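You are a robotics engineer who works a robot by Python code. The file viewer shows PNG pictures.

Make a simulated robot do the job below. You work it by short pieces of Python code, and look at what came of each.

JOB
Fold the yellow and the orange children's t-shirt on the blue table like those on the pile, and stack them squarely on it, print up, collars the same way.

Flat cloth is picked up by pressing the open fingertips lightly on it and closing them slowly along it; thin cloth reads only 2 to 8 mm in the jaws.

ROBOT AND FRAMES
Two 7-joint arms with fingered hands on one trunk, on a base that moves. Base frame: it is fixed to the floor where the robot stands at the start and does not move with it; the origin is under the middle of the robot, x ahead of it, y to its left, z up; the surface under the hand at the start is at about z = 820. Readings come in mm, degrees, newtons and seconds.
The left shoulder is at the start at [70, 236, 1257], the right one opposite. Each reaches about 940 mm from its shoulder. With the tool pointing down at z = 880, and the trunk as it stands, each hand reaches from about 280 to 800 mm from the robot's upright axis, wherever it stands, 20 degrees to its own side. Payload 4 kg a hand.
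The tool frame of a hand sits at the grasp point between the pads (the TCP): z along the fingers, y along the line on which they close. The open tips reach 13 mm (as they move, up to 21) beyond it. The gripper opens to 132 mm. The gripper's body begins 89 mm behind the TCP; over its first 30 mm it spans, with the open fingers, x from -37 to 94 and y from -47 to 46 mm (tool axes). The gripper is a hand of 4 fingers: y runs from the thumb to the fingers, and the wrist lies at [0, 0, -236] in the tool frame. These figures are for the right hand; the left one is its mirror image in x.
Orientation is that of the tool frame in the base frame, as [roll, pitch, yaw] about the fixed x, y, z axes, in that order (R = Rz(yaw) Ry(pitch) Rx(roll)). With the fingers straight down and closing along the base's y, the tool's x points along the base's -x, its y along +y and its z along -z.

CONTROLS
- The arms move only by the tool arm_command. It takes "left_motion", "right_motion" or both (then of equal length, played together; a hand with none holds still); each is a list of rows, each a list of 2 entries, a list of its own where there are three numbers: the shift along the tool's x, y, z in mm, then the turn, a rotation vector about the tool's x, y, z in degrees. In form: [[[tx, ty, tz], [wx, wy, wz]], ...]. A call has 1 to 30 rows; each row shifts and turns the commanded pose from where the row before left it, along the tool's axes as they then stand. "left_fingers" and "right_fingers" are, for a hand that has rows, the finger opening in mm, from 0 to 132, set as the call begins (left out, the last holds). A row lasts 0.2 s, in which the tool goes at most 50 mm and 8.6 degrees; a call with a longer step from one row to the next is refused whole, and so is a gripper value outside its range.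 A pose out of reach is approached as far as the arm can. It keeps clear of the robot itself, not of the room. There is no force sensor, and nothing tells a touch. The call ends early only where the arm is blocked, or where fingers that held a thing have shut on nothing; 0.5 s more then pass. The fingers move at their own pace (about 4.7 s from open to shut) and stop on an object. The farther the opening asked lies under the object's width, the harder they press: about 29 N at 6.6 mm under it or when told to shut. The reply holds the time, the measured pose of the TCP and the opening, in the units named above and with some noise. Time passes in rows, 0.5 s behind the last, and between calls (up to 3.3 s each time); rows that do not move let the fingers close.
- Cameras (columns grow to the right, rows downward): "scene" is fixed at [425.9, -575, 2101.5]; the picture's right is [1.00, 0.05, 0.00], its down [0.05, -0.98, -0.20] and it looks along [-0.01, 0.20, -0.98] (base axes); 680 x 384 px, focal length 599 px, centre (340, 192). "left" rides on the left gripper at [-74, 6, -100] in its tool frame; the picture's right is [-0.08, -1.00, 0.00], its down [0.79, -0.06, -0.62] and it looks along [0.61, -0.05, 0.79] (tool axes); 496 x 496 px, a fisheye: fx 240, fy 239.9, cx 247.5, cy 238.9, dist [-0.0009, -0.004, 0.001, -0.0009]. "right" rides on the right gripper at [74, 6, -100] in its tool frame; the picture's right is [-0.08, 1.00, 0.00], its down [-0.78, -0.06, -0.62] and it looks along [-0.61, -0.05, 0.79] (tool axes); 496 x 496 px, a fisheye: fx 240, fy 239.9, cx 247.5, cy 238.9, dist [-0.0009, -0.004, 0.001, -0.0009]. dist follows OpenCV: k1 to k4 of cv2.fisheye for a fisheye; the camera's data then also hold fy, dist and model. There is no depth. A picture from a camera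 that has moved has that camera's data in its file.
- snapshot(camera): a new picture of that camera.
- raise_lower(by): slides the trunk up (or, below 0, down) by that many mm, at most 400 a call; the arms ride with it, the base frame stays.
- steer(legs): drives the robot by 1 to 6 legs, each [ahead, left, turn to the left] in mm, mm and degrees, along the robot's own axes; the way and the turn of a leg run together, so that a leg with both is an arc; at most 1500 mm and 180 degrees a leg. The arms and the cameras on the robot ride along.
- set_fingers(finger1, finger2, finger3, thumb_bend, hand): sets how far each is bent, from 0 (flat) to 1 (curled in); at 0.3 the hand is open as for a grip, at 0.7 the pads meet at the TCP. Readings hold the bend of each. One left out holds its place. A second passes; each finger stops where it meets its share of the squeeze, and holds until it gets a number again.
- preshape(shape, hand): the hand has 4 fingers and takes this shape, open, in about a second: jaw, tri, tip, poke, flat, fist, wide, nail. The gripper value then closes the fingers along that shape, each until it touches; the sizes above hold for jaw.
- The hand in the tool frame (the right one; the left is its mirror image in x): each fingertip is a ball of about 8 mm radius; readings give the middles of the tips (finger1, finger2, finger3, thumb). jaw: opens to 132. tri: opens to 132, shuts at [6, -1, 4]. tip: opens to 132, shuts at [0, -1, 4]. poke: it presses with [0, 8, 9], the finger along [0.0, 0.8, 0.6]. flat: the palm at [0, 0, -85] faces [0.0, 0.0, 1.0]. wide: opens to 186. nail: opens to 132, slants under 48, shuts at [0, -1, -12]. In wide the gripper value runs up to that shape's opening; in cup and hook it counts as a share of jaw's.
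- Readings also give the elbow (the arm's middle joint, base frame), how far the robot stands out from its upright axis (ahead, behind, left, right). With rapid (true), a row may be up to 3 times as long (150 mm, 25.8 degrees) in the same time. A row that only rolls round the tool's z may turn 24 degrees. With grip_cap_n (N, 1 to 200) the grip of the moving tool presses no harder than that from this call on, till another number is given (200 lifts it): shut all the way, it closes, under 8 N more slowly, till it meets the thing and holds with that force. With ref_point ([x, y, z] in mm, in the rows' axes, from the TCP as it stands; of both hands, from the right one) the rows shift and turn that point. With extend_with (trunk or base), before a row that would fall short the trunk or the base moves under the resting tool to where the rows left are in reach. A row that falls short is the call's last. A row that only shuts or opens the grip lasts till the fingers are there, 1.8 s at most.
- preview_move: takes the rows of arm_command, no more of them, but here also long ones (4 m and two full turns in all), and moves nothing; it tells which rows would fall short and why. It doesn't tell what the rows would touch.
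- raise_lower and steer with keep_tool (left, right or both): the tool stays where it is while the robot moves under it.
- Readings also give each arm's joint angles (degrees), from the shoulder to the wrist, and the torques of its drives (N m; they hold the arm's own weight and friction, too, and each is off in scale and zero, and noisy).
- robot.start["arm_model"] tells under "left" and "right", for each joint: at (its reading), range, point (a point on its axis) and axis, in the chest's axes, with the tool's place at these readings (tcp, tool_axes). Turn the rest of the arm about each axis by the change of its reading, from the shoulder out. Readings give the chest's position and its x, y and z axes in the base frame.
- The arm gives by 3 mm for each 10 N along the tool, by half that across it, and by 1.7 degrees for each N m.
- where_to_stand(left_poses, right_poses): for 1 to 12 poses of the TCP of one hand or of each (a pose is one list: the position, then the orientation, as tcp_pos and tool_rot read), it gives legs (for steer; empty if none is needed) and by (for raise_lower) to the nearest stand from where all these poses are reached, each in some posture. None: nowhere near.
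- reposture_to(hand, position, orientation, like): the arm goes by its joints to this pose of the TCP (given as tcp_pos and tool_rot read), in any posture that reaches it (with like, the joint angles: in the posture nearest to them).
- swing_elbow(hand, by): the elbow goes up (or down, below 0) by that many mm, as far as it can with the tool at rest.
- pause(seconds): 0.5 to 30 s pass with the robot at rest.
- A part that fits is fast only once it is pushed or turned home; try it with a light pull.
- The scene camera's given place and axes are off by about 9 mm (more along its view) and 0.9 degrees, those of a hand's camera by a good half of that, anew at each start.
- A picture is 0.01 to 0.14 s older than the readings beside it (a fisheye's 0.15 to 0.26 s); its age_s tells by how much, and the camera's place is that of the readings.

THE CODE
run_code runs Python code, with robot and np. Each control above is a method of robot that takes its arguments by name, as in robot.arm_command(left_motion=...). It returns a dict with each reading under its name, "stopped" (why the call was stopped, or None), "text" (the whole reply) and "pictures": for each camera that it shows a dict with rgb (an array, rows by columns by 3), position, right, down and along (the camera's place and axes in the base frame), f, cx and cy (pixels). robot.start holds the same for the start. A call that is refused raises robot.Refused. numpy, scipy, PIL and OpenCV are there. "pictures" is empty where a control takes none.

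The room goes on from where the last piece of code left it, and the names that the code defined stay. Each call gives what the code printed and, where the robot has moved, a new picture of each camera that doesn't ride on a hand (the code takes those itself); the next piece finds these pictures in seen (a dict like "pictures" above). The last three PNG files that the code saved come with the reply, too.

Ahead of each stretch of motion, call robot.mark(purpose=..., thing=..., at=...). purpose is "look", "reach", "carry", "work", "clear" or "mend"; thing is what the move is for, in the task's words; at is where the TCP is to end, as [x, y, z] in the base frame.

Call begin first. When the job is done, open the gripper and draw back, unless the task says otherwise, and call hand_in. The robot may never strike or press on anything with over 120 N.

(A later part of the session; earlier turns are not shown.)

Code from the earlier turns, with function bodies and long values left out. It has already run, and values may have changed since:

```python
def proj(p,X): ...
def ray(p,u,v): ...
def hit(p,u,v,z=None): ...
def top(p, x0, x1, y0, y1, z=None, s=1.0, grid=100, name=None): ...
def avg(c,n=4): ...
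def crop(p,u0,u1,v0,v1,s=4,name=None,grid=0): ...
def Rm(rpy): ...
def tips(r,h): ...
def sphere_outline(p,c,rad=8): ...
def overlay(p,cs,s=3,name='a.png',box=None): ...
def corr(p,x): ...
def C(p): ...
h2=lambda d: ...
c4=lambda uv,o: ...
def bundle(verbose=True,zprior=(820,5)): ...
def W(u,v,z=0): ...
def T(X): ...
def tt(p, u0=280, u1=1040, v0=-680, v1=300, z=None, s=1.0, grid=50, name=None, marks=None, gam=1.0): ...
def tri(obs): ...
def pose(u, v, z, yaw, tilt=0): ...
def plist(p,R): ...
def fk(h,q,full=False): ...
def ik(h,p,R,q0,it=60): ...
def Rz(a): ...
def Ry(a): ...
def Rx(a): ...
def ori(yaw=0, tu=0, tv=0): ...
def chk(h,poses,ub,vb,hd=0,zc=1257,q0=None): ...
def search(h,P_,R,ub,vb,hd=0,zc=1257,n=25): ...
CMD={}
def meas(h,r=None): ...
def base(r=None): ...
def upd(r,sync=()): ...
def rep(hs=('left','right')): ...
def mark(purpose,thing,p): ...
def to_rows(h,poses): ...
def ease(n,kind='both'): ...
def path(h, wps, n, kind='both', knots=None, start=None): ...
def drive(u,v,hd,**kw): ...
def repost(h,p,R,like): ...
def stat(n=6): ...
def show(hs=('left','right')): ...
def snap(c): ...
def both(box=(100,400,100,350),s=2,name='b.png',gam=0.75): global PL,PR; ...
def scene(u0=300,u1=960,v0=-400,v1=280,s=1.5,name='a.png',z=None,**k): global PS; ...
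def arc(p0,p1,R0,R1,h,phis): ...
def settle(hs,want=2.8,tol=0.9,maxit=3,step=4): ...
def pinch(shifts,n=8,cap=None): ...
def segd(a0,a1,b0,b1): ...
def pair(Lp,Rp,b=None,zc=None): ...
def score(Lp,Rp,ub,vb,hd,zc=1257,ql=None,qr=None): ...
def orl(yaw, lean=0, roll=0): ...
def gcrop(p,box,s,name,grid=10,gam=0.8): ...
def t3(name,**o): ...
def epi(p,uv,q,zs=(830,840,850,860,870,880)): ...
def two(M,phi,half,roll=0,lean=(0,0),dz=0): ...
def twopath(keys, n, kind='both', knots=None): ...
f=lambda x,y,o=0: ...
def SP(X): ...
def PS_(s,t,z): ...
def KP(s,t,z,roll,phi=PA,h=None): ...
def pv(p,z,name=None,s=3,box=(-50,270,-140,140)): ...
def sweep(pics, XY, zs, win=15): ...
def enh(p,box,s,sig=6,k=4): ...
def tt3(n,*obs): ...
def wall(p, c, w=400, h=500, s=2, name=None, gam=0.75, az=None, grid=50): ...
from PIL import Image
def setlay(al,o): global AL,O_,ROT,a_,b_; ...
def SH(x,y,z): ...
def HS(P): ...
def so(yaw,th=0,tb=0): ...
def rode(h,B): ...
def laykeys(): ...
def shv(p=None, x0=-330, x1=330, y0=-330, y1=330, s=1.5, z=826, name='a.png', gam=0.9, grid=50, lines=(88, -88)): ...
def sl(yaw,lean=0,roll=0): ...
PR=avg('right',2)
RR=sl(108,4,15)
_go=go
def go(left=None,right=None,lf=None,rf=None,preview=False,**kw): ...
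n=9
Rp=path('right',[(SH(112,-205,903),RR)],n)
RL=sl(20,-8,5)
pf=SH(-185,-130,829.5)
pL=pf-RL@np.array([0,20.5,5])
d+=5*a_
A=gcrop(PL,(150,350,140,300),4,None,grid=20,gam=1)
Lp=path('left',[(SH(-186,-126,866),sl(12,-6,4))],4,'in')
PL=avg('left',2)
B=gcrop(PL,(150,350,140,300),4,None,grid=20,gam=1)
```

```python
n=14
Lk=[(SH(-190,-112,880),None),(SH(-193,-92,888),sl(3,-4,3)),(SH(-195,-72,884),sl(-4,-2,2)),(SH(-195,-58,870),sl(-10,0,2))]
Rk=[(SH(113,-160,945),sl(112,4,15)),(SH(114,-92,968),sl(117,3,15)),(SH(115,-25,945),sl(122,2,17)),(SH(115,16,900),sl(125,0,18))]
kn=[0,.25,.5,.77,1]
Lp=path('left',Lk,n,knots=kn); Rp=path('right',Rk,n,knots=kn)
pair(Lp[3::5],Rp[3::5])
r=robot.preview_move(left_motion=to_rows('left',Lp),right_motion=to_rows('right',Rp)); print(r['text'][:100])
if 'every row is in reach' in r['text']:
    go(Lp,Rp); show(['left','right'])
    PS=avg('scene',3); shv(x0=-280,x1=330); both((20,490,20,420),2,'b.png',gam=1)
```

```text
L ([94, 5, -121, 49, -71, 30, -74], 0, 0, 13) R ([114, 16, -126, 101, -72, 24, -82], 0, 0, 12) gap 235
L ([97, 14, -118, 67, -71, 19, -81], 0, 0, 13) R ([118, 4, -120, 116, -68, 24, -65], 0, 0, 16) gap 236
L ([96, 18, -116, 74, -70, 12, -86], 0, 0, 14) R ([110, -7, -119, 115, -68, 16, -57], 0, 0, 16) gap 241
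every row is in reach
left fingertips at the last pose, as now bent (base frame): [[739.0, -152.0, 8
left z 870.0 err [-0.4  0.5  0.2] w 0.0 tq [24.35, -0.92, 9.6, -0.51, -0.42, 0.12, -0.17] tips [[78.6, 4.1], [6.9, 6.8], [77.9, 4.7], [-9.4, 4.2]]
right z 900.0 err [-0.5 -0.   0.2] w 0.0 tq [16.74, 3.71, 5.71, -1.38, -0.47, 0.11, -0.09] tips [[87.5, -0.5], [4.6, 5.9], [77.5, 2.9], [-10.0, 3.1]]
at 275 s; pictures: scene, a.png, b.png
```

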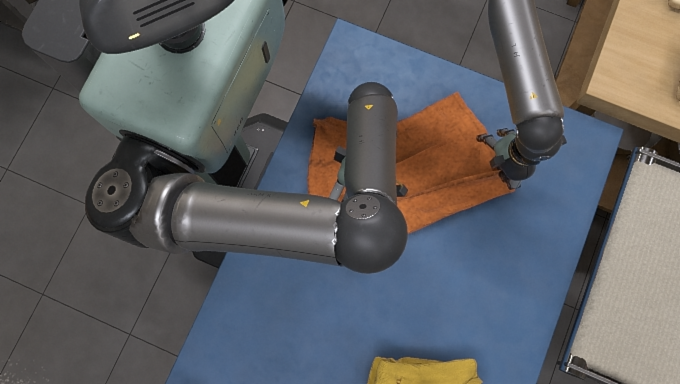

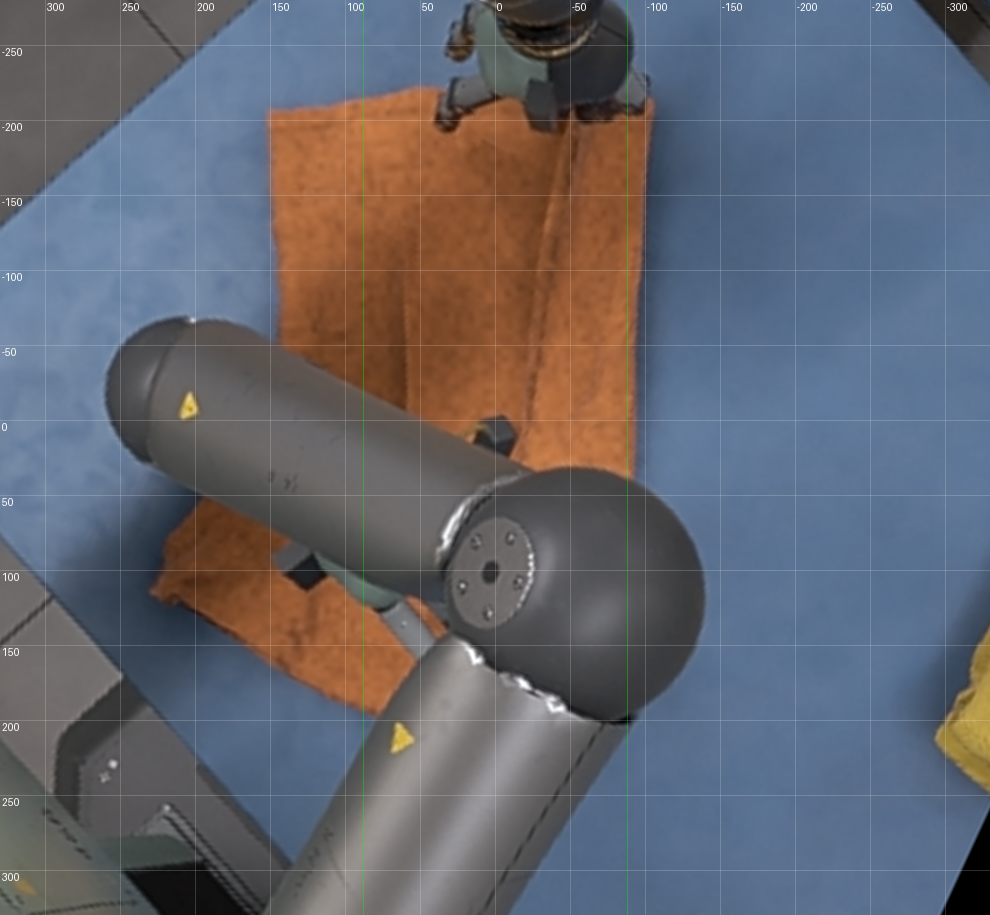

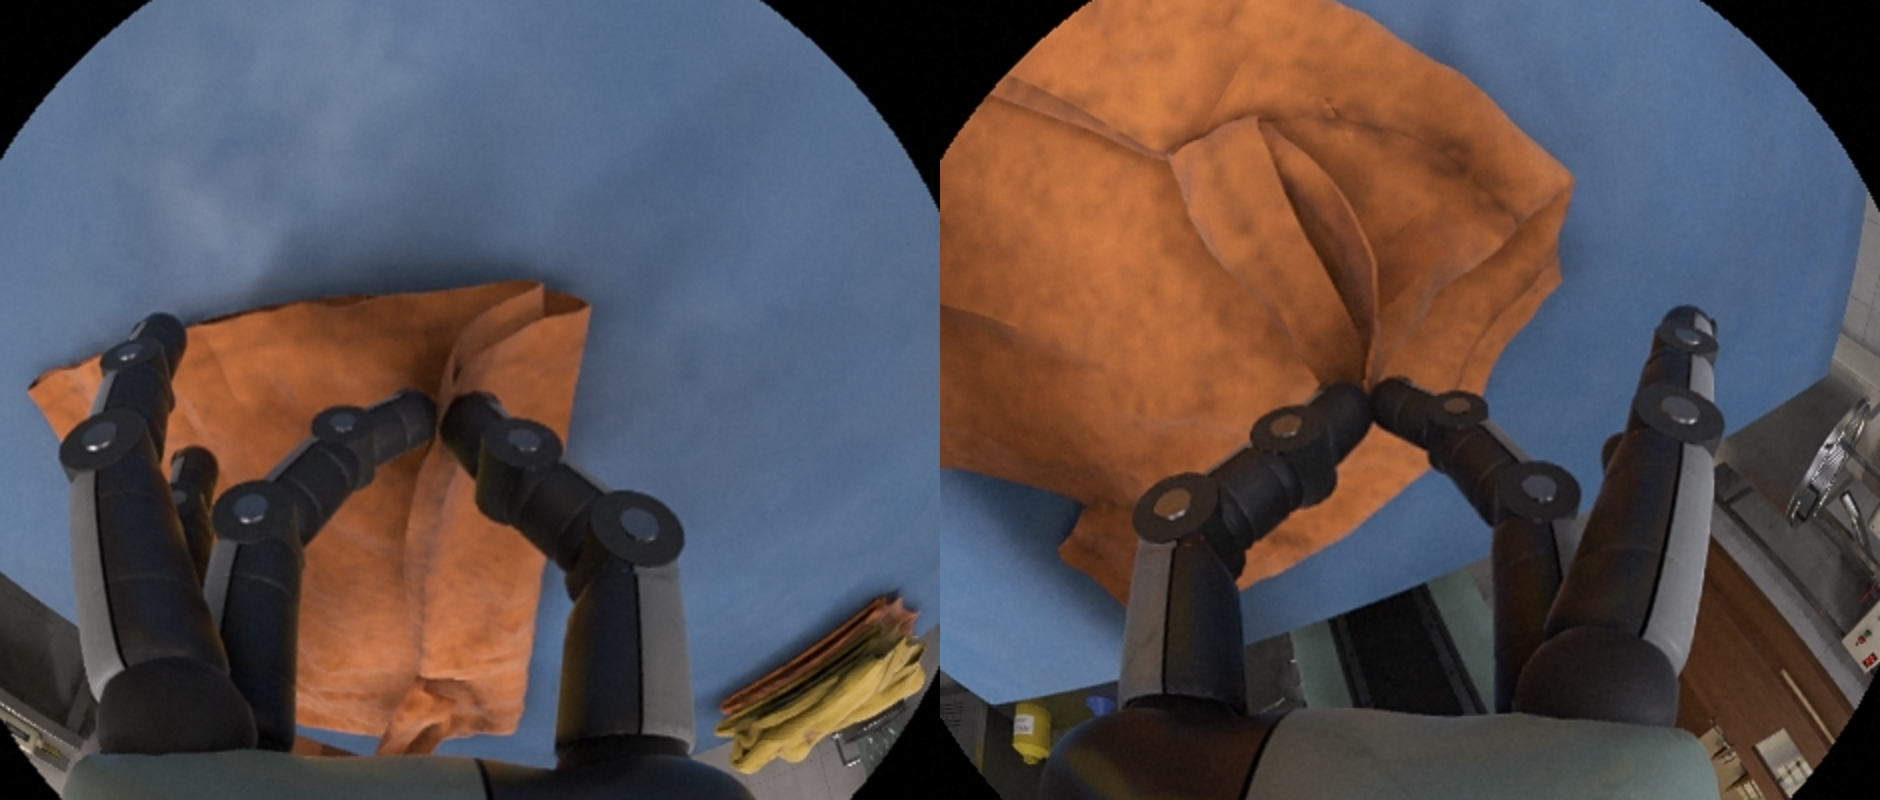

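```python
A=shv(PR,x0=-60,x1=260,y0=-150,y1=130,s=2.5,z=832,name=None,grid=20,gam=1)
B=shv(PL,x0=-250,x1=70,y0=-150,y1=130,s=2.5,z=832,name=None,grid=20,gam=1)
Image.fromarray(np.hstack([np.array(A),np.array(B)])).save('a.png')
```

```text
at 275 s; pictures: a.png
```

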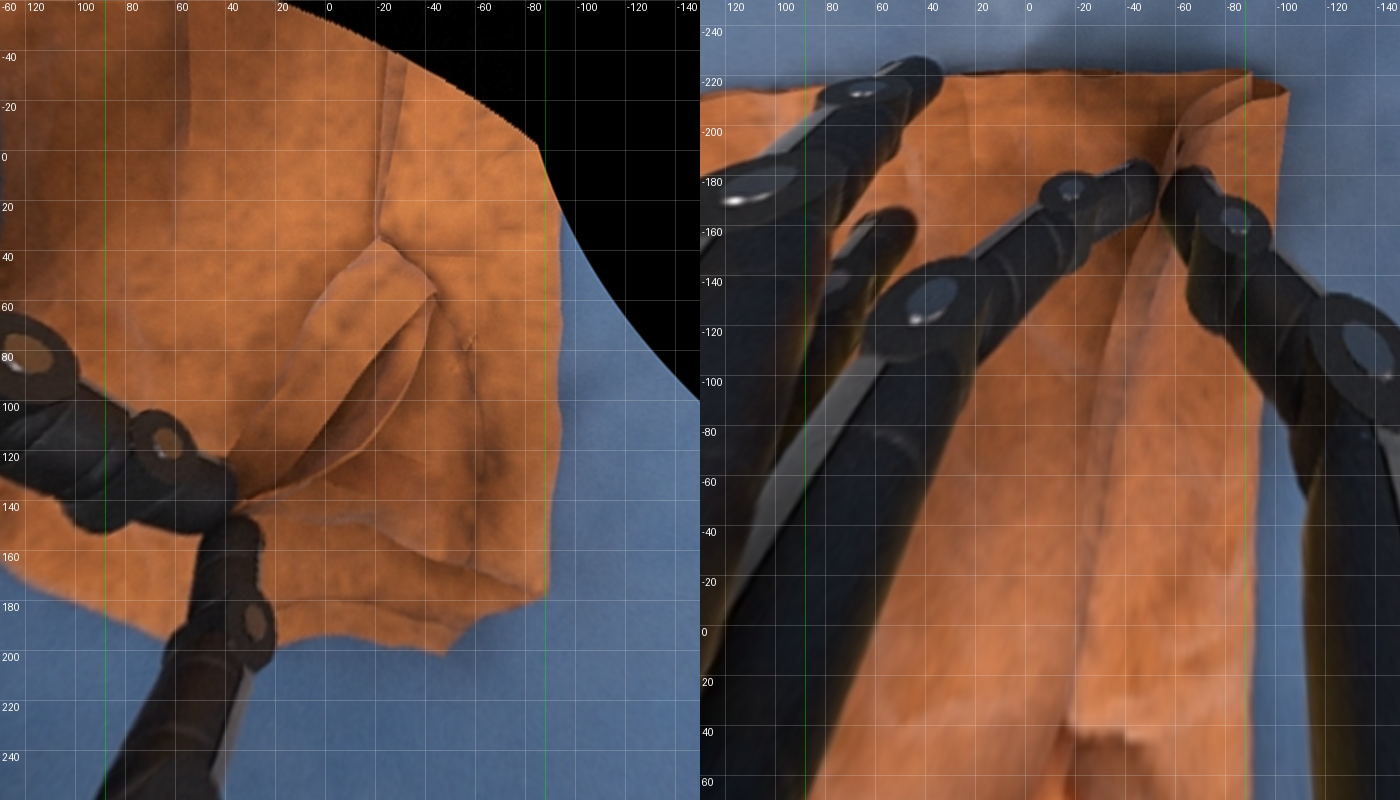

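```python
n=6
Lp=path('left',[(SH(-197,-43,863),None),(SH(-198,-32,849),sl(-10,0,3))],n,'out')
Rp=path('right',[(SH(115,33,880),None),(SH(114,43,858),sl(125,0,18))],n,'out')
go(Lp,Rp); show(['left','right'])
PS=avg('scene',2); PL=avg('left',2); PR=avg('right',2)
A=shv(PR,x0=-60,x1=260,y0=-150,y1=130,s=2.5,z=832,name=None,grid=20,gam=1)
B=shv(PL,x0=-250,x1=70,y0=-150,y1=130,s=2.5,z=832,name=None,grid=20,gam=1)
Image.fromarray(np.hstack([np.array(A),np.array(B)])).save('b.png'); shv(x0=-280,x1=330,z=830)
```

```text
left z 849.0 err [-0.6  0.2  1. ] w 0.0 tq [23.72, -0.8, 9.75, -0.23, -0.38, 0.05, -0.15] tips [[78.6, 4.1], [6.9, 6.8], [77.9, 4.7], [-9.4, 4.2]]
right z 858.0 err [-0.4 -0.   0.6] w 0.0 tq [16.9, 3.42, 5.75, -1.27, -0.5, 0.14, -0.08] tips [[87.5, -0.5], [4.6, 5.9], [77.5, 2.9], [-10.0, 3.1]]
at 277 s; pictures: scene, b.png, a.png
```

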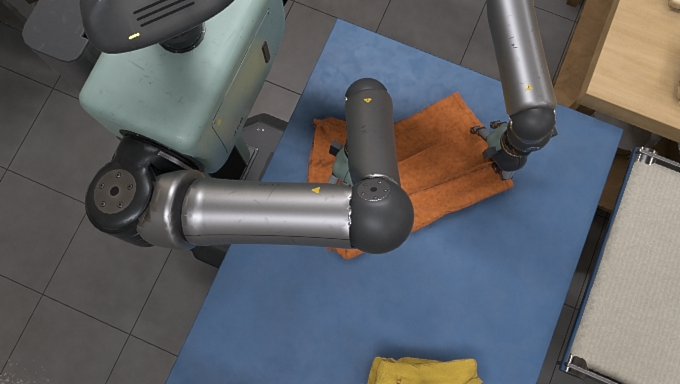

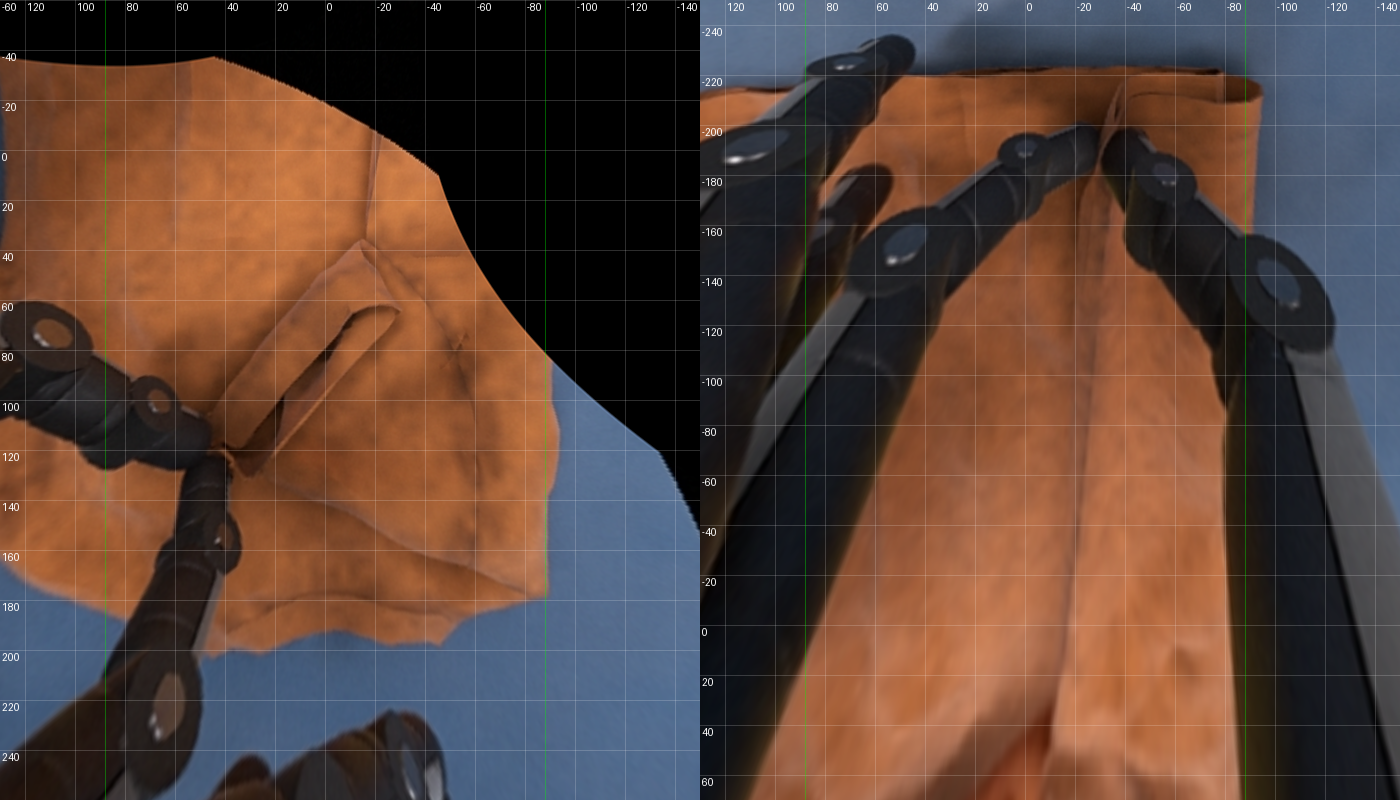

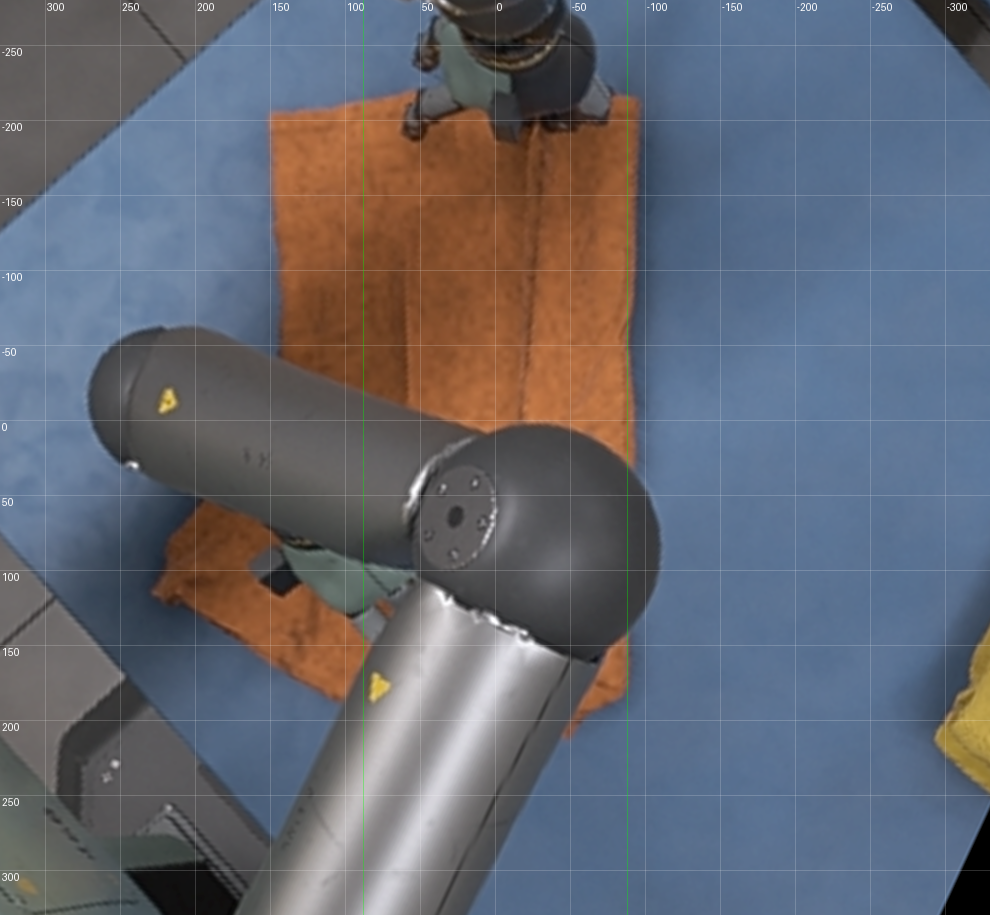

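```python
Lp=path('left',[(SH(-198,-23,849),None)],2,'lin'); go(Lp,None)
pl,Rl=CMD['left']; pr,Rr=CMD['right']
mark('clear','orange t-shirt side fold',SH(100,90,950))
Lp=[(pl+[0,0,1.0*i]+b_*1.5*i,Rl) for i in range(1,5)]; Rp=[(pr+[0,0,0.5*i],Rr) for i in range(1,5)]
n=12
Lp+=path('left',[(Lp[-1][0]+[0,0,35]+b_*5,None),(SH(-200,60,945),sl(-15,0,0))],n,start=Lp[-1])
Rp+=path('right',[(Rp[-1][0]+[0,0,32]+b_*8,None),(SH(100,60,950),sl(65,0,5))],n,start=Rp[-1],knots=[0,.2,1])
pair(Lp[7::4],Rp[7::4])
r=robot.preview_move(left_motion=to_rows('left',Lp),right_motion=to_rows('right',Rp)); print(r['text'][:100])
if 'every row is in reach' in r['text']:
    go(Lp,Rp,lf=30,rf=30); show(['left','right'])
    PS=avg('scene',3); shv(x0=-280,x1=330); both((20,490,20,420),2,'b.png',gam=1)
```

```text
L ([100, 25, -118, 86, -70, 11, -82], 0, 0, 14) R ([110, -9, -117, 116, -68, 17, -47], 0, 0, 14) gap 253
L ([106, 33, -118, 96, -71, 12, -83], 0, 0, 13) R ([113, 0, -112, 121, -64, 18, -16], 0, 0, 20) gap 264
L ([109, 40, -118, 105, -72, 10, -84], 0, 0, 12) R ([112, 5, -110, 125, -63, 14, 5], 0, 0, 19) gap 278
every row is in reach
left fingertips at the last pose, as now bent (base frame): [[697.0, -49.0, 94
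Traceback (most recent call last):
  File "code127", line 11, in <module>
    go(Lp,Rp,lf=30,rf=30); show(['left','right'])
    ~~^^^^^^^^^^^^^^^^^^^
  File "code121", line 4, in go
    r=_go(left,right,lf,rf,preview,**kw)
  File "code10", line 49, in go
    r=robot.arm_command(**a); upd(r)
Refused: row 10 steps farther than a row can; nothing moved
at 278 s; pictures: scene
```

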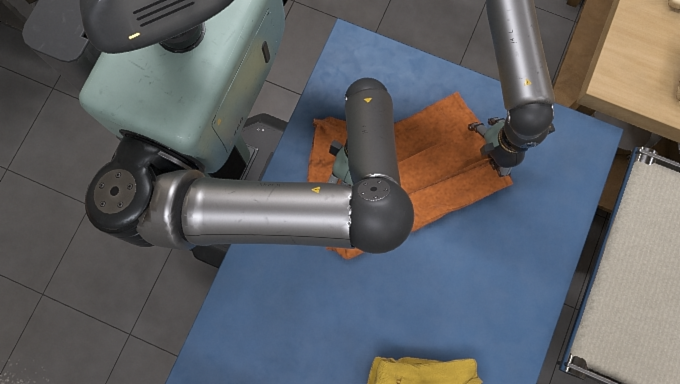

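```python
def steps(h,P):
    rows=to_rows(h,P); return round(max(np.linalg.norm(r[0]) for r in rows),1),round(max(np.linalg.norm(r[1]) for r in rows),1)
def run(Lp=None,Rp=None,**k):
    a={}
    for h,P in (('left',Lp),('right',Rp)):
        if P:
            s=steps(h,P); a[h+'_motion']=to_rows(h,P)
            if s[0]>50 or s[1]>8.6: print('too fast',h,s); return False
    r=robot.preview_move(**a)
    if 'every row is in reach' not in r['text']: print(r['text'][:900]); return False
    r=go(Lp,Rp,**k); show([h for h,P in (('left',Lp),('right',Rp)) if P]); return not r.get('stopped')
Lp=Lp[:4]; Rp=Rp[:4]; n=12
Lp+=path('left',[(Lp[-1][0]+[0,0,35]+b_*5,None),(SH(-200,60,945),sl(-15,0,0))],n,start=Lp[-1])
Rp+=path('right',[(Rp[-1][0]+[0,0,32]+b_*8,None),(SH(100,60,950),sl(72,0,5))],n,start=Rp[-1],knots=[0,.2,1])
if run(Lp,Rp,lf=30,rf=30):
    PS=avg('scene',3); shv(x0=-280,x1=330); both((20,490,20,420),2,'b.png',gam=1)
```

```text
left z 945.0 err [-0.2 -0.5  0.4] w 30.9 tq [19.28, -3.79, 9.97, -1.24, -0.32, 0.25, -0.29] tips [[101.6, -11.7], [22.4, 5.5], [101.1, -10.5], [-25.1, 4.1]]
right z 950.0 err [-0.5 -0.1 -0.1] w 30.4 tq [16.57, 1.92, 6.57, -2.2, 0.0, 0.13, -0.14] tips [[101.6, -11.0], [22.8, 5.3], [103.0, -12.6], [-25.8, 3.1]]
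at 282 s; pictures: scene, a.png, b.png
```

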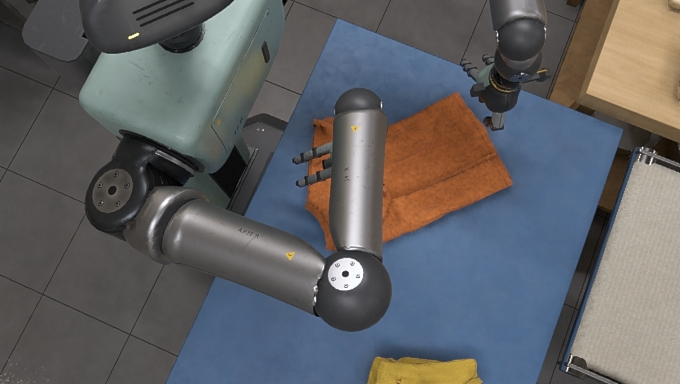

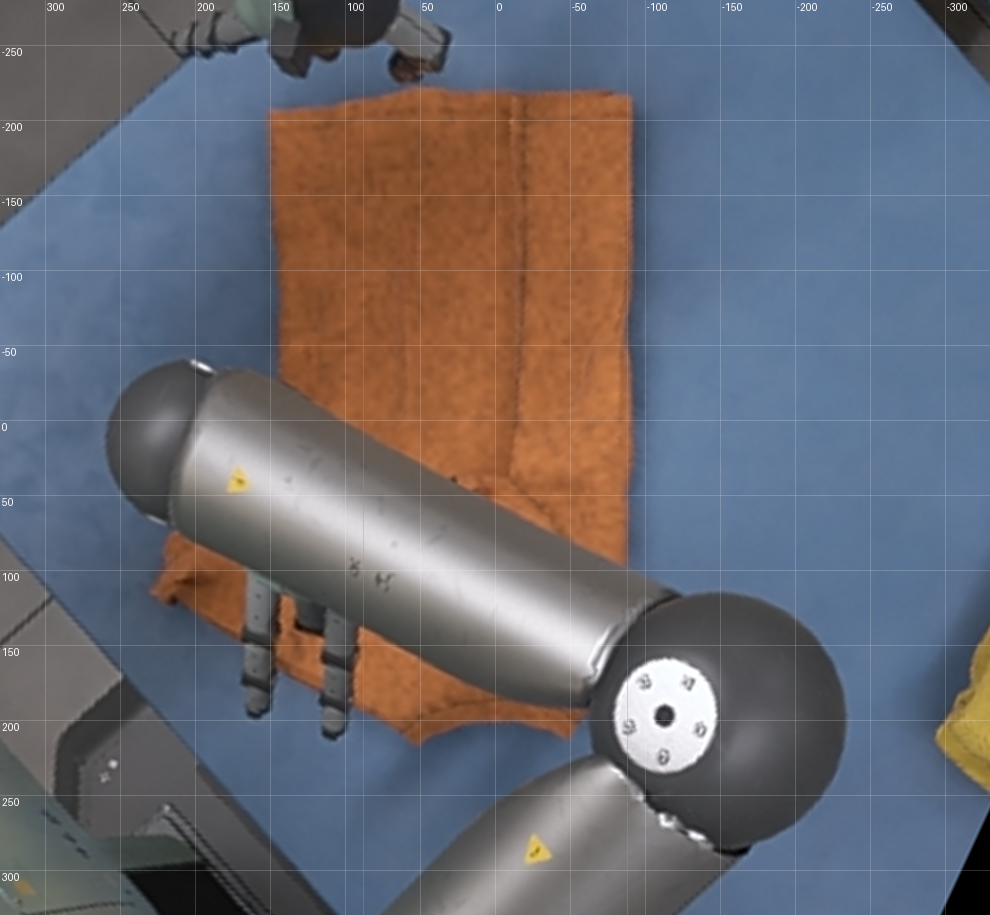

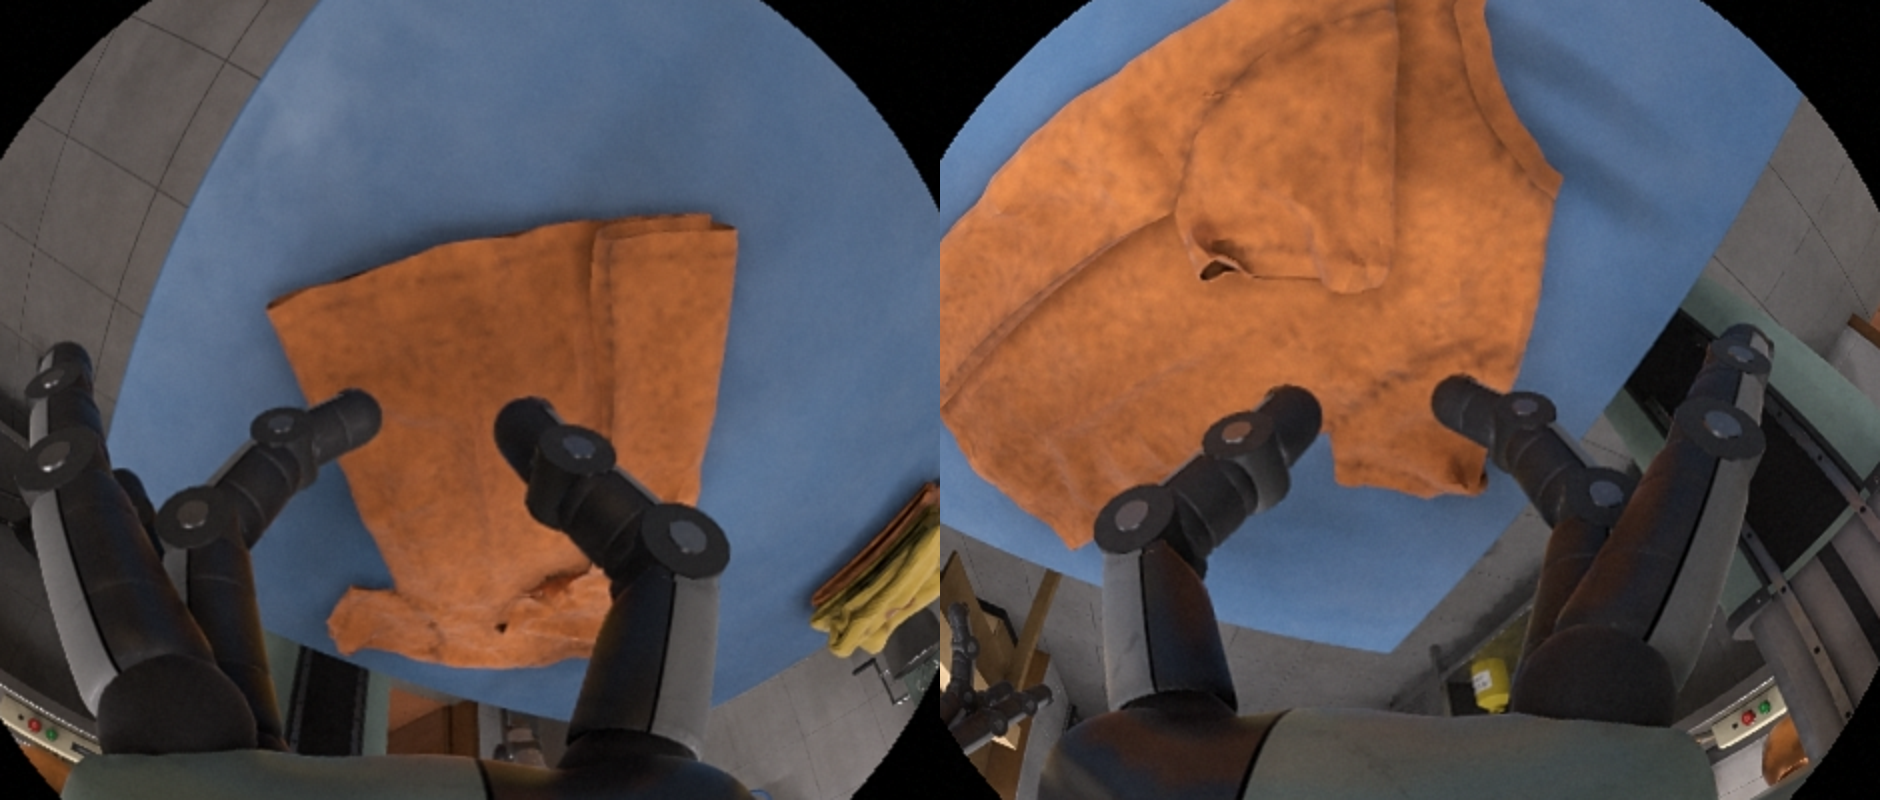

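```python
Rk=[(SH(110,205,900),sl(-25,0,0)),(SH(110,212,836),sl(-25,0,0)),(SH(112,180,920),sl(-15,0,8)),(SH(113,95,965),sl(0,0,18)),(SH(114,10,930),sl(15,0,28)),(SH(114,-40,860),sl(25,0,35))]
Lk=[(SH(-190,142,890),sl(-18,0,0)),(SH(-190,142,832),sl(-18,0,-2)),(SH(-190,120,872),sl(-10,0,8)),(SH(-193,92,888),sl(-3,0,18)),(SH(-195,55,872),sl(4,0,28)),(SH(-197,28,850),sl(10,0,35))]
for B in [(70,90,-20),(80,60,-15),(100,100,-25),(60,40,-10),(110,130,-30),(60,100,-15),(40,60,-10)]:
    sl_,sr_=score(Lk,Rk,*B); print(B,sl_,sr_,(Rz(-B[2])@(Rk[1][0]-[B[0],B[1],0])).round(0))
```

```text
(70, 90, -20) [12, 15, 11, 7, -123, -274] [20, 18, 21, 19, 14, -144] [318.  13. 836.]
(80, 60, -15) [13, 15, 11, 8, -125, -276] [17, 18, 18, 20, 15, -56] [300.  11. 836.]
(100, 100, -25) [11, 14, 10, 8, 4, -204] [17, 18, 20, 20, 15, -132] [292.  19. 836.]
(60, 40, -10) [14, 16, 11, 6, -220, -196] [19, 18, 20, 19, 15, -43] [316.   8. 836.]
(110, 130, -30) [10, 13, 9, 8, 5, -157] [17, 18, 21, 20, 14, -167] [296.  13. 836.]
(60, 100, -15) [14, 16, 12, 7, -213, -209] [17, 18, 20, 18, 13, -134] [330. -22. 836.]
(40, 60, -10) [14, 16, 11, 5, -261, -220] [19, 18, 20, 18, 14, -110] [339.  -8. 836.]
at 282 s; pictures: none, as the robot has not moved
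```

```python
Rk=[(SH(110,205,900),sl(-25,0,0)),(SH(110,212,836),sl(-25,0,0)),(SH(112,180,920),sl(-15,0,5)),(SH(113,95,965),sl(0,0,12)),(SH(114,10,930),sl(15,0,16)),(SH(114,-40,860),sl(25,0,20))]
Lk=[(SH(-190,142,890),sl(-18,0,0)),(SH(-190,142,832),sl(-18,3,-2)),(SH(-190,120,872),sl(-10,5,3)),(SH(-193,92,888),sl(-3,8,5)),(SH(-195,55,872),sl(4,10,7)),(SH(-197,28,850),sl(10,12,8))]
for B in [(70,90,-20),(80,60,-15),(100,100,-25),(90,70,-20),(80,30,-12),(110,60,-20)]:
    sl_,sr_=score(Lk,Rk,*B); print(B,sl_,sr_,(Rz(-B[2])@(Rk[1][0]-[B[0],B[1],0])).round(0))
```

```text
(70, 90, -20) [12, 14, 11, 10, 9, 7] [20, 18, 21, 19, 16, 11] [318.  13. 836.]
(80, 60, -15) [13, 15, 12, 11, 10, 8] [17, 18, 18, 20, 16, 13] [300.  11. 836.]
(100, 100, -25) [11, 13, 10, 9, 9, 9] [17, 18, 19, 20, 16, 12] [292.  19. 836.]
(90, 70, -20) [11, 14, 11, 10, 9, 8] [18, 18, 19, 20, 17, 13] [292.  25. 836.]
(80, 30, -12) [13, 15, 12, 11, 10, 8] [18, 18, 18, 20, 17, 14] [294.  25. 836.]
(110, 60, -20) [11, 13, 10, 10, 10, 9] [16, 18, 16, 21, 17, 14] [270.  27. 836.]
at 282 s; pictures: none, as the robot has not moved
```

```python
mark('reach','orange t-shirt near sleeve',SH(110,212,836))
r=drive(80,30,-12); print(base(),r['stopped'])
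print(HS(CMD['left'][0]).round(0),HS(CMD['right'][0]).round(0))
n=15
Lp=path('left',[(SH(-188,140,882),sl(-18,2,-1))],n)
Rp=path('right',[(SH(106,208,885),sl(-24,0,0))],n)
if run(Lp,Rp):
    PS=avg('scene',3); shv(x0=-280,x1=330); both((20,490,20,420),2,'b.png',gam=1)
    A=shv(PR,x0=20,x1=180,y0=110,y1=270,s=5,z=828,name=None,grid=10,gam=1)
    B=shv(PL,x0=-250,x1=-90,y0=50,y1=210,s=5,z=825,name=None,grid=10,gam=1)
    Image.fromarray(np.hstack([np.array(A),np.array(B)])).save('c.png')
```

```text
(np.float64(79.25772776318773), np.float64(33.85059216345292), -12.899999999999999) None
[-177.  123.  946.] [116. 188. 950.]
left z 882.0 err [ 0.3 -1.1 -0.2] w 30.9 tq [18.81, -2.96, 10.55, 0.95, -0.29, 0.06, -0.25] tips [[101.6, -11.7], [22.4, 5.5], [101.1, -10.5], [-25.1, 4.1]]
right z 885.0 err [ 0.1 -0.3 -0.6] w 30.4 tq [16.85, 1.63, 7.18, -0.19, 0.11, 0.04, -0.12] tips [[101.6, -11.0], [22.8, 5.3], [103.0, -12.6], [-25.8, 3.1]]
at 287 s; pictures: scene, a.png, b.png, c.png
```

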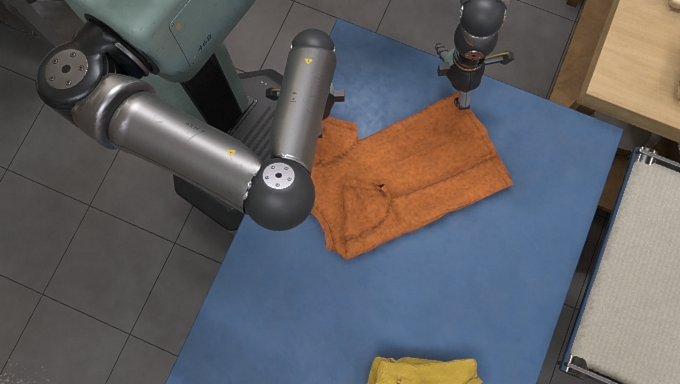

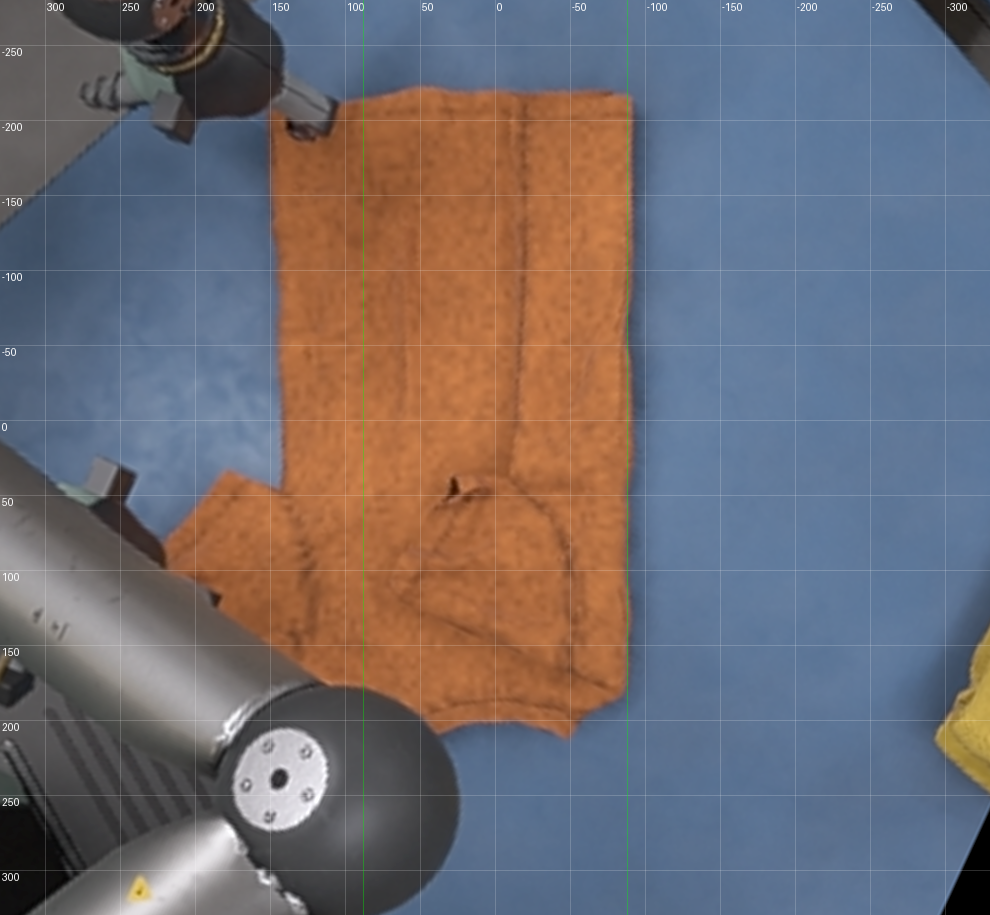

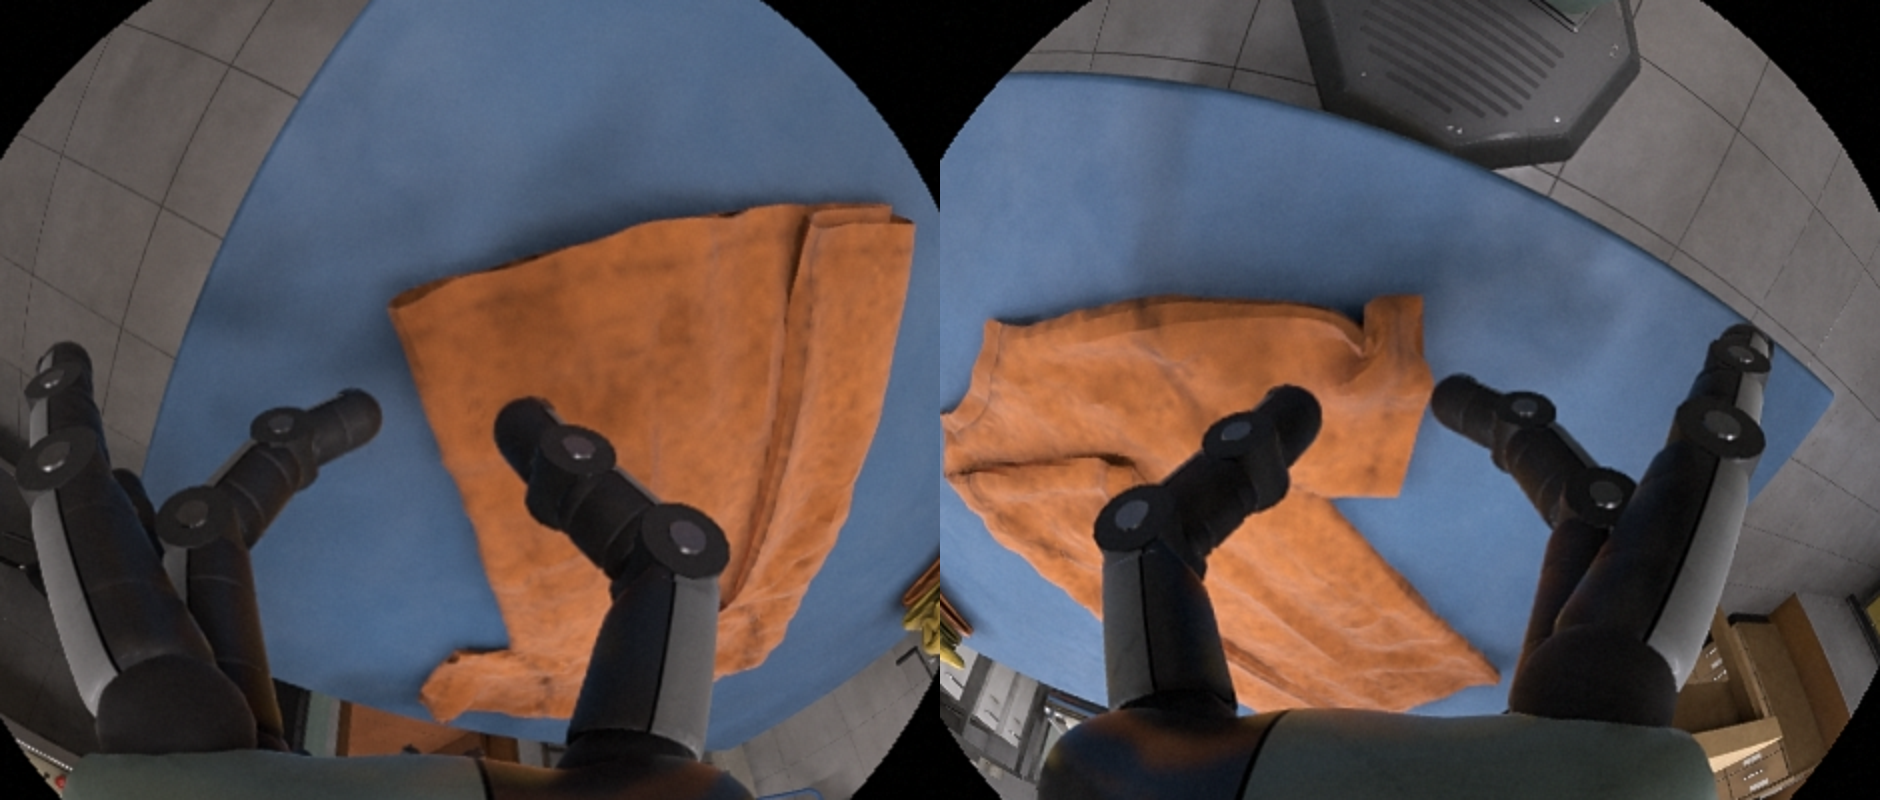

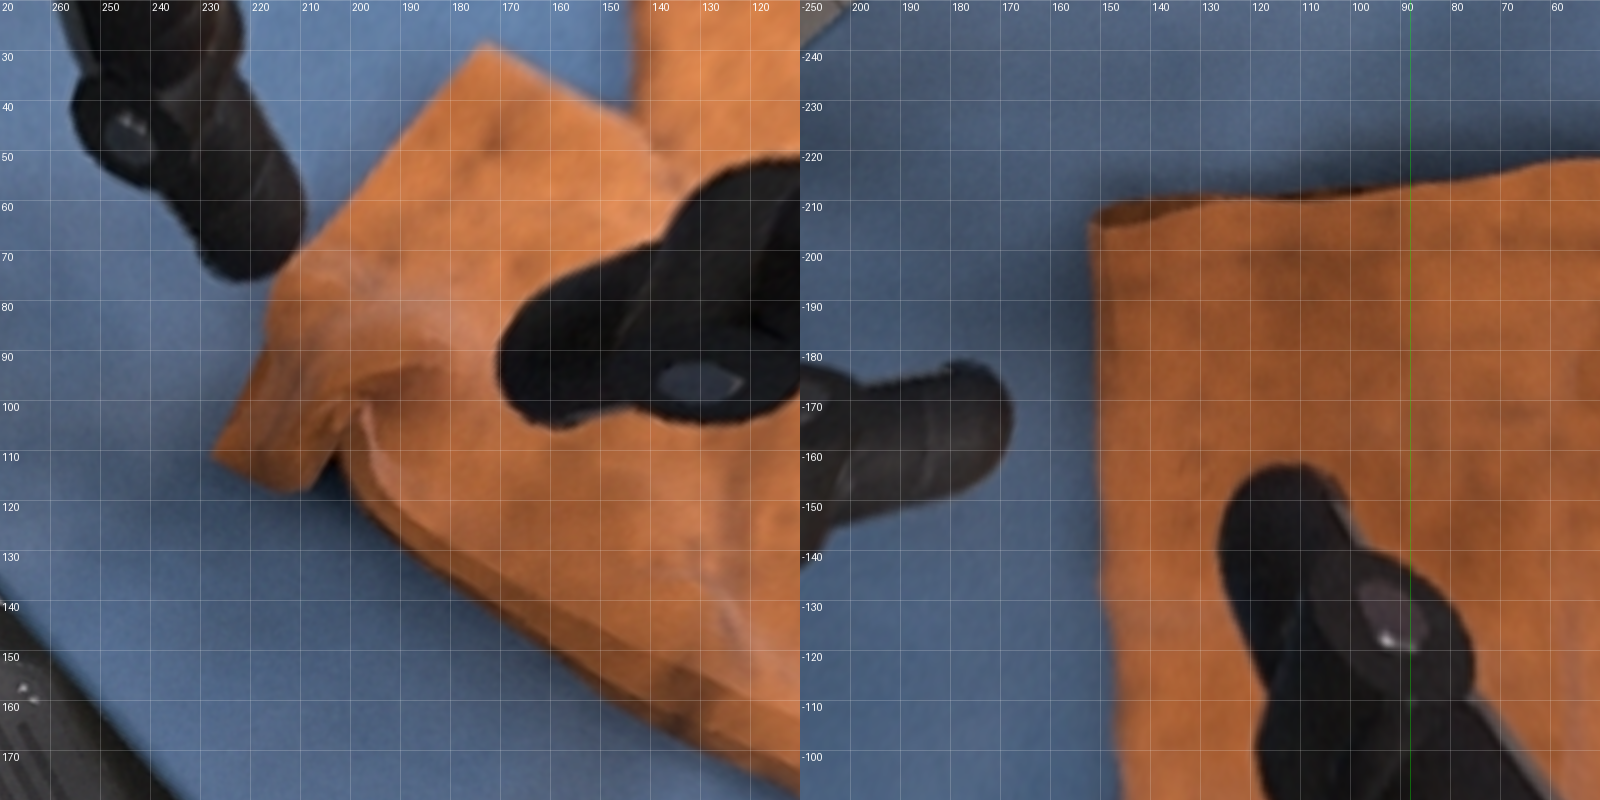

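```python
RL=sl(-18,2,-1.5); RR=sl(-18,0,-1.5)
pL=SH(-183,122,828.5)-RL@np.array([0,-23,4]); pR=SH(109,199,832.5)-RR@np.array([0,-23,3.5])
print(HS(pL).round(1),HS(pL+RL@[0,20.5,5]).round(1),HS(pR).round(1),HS(pR+RR@[0,20.5,5]).round(1))
Lp=path('left',[(pL+[0,0,18],RL),(pL,RL)],7,'out'); Rp=path('right',[(pR+[0,0,18],RR),(pR,RR)],7,'out')
mark('reach','orange t-shirt near sleeve and hem corner',pR)
run(Lp,Rp,lf=27,rf=27)
settle(['left','right'],want=2.6)
both((150,350,140,300),4,'a.png',gam=1)
```

```text
[-190.   144.   831.9] [-196.5  163.3  826.4] [101.9 221.  835.4] [ 95.6 240.3 829.9]
left z 831.9 err [ 0.2 -0.8  1. ] w 26.8 tq [18.24, -2.14, 9.16, 0.96, -0.14, 0.25, -0.32] tips [[102.8, -11.5], [20.7, 5.2], [98.0, -9.2], [-23.4, 2.7]]
right z 835.4 err [ 0.4 -0.8  1. ] w 27.6 tq [14.48, 0.35, 6.12, 0.62, 0.33, 0.06, -0.06] tips [[100.6, -9.7], [20.2, 5.3], [103.0, -12.6], [-23.1, 3.1]]
left z 830.0 err [ 0.4 -1.1  2.5] w 28.1 tq [17.13, -2.32, 8.97, 0.94, -0.21, -0.03, -0.19] tips [[102.8, -11.5], [20.7, 5.2], [97.8, -8.1], [-23.4, 2.7]]
right z 833.5 err [ 0.4 -0.7  2.7] w 27.4 tq [14.48, 0.15, 5.3, 0.16, 0.51, 0.16, -0.07] tips [[100.6, -9.7], [20.2, 5.3], [103.0, -12.6], [-23.1, 3.1]]
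at 290 s; pictures: scene, a.png
```

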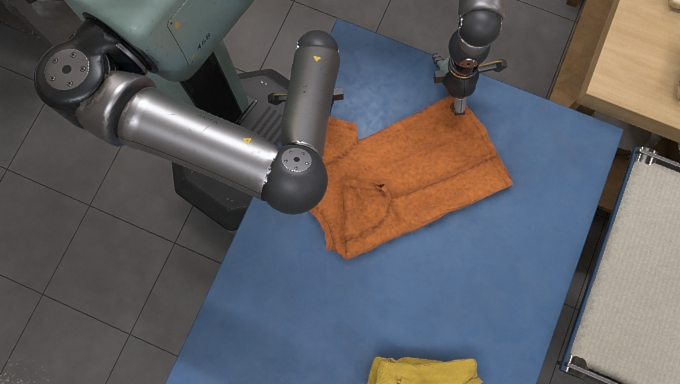

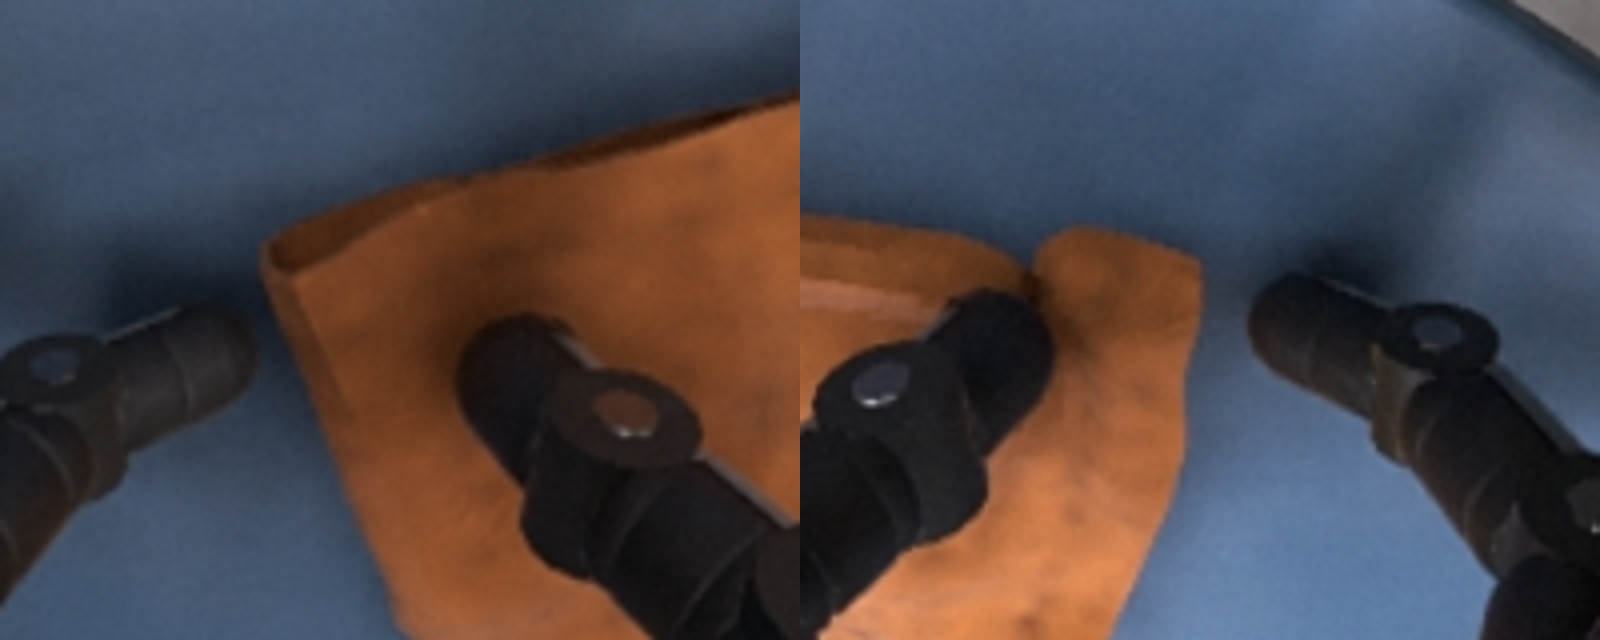

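```python
mark('work','orange t-shirt side fold',SH(112,-35,860))
dl=CMD['left'][1]@np.array([0,-12,0.]); dl[2]=0; dr=CMD['right'][1]@np.array([0,-12,0.]); dr[2]=0; dr+=-2*a_
pinch({'left':dl,'right':dr},7)
print(HS(CMD['left'][0]).round(0),HS(CMD['right'][0]).round(0))
both((150,350,140,300),4,'a.png',gam=1)
Lp=path('left',[(SH(-189,122,864),sl(-12,4,2))],5,'in'); Rp=path('right',[(SH(106,200,895),sl(-15,0,3))],5,'in')
run(Lp,Rp)
both((130,370,110,310),3,'b.png',gam=1)
```

```text
left z 830.0 err [ 0.9 -1.4  3.6] w 0.0 tq [16.77, -1.7, 8.19, 1.21, 0.36, 0.29, -0.27] tips [[102.8, -11.5], [7.9, 6.1], [97.8, -8.1], [-9.9, 4.0]]
right z 833.5 err [ 0.  -0.8  2. ] w 5.1 tq [15.14, 0.32, 5.54, -0.2, 0.4, 0.09, -0.08] tips [[95.9, -7.1], [0.6, 4.4], [99.4, -9.8], [-16.6, 2.3]]
[-186.  133.  830.] [104. 210. 834.]
left z 864.0 err [ 0.2 -1.3 -0.1] w 0.0 tq [20.75, -1.58, 10.14, 0.7, -0.38, 0.23, -0.23] tips [[87.1, 0.7], [6.8, 5.7], [89.0, -0.8], [-9.9, 4.0]]
right z 895.0 err [ 0.1 -1.6 -1. ] w 5.2 tq [16.56, 1.86, 7.15, -0.26, 0.3, -0.07, -0.17] tips [[87.5, 0.0], [0.6, 4.4], [78.2, 4.0], [-15.6, 1.6]]
at 294 s; pictures: scene, a.png, b.png
```

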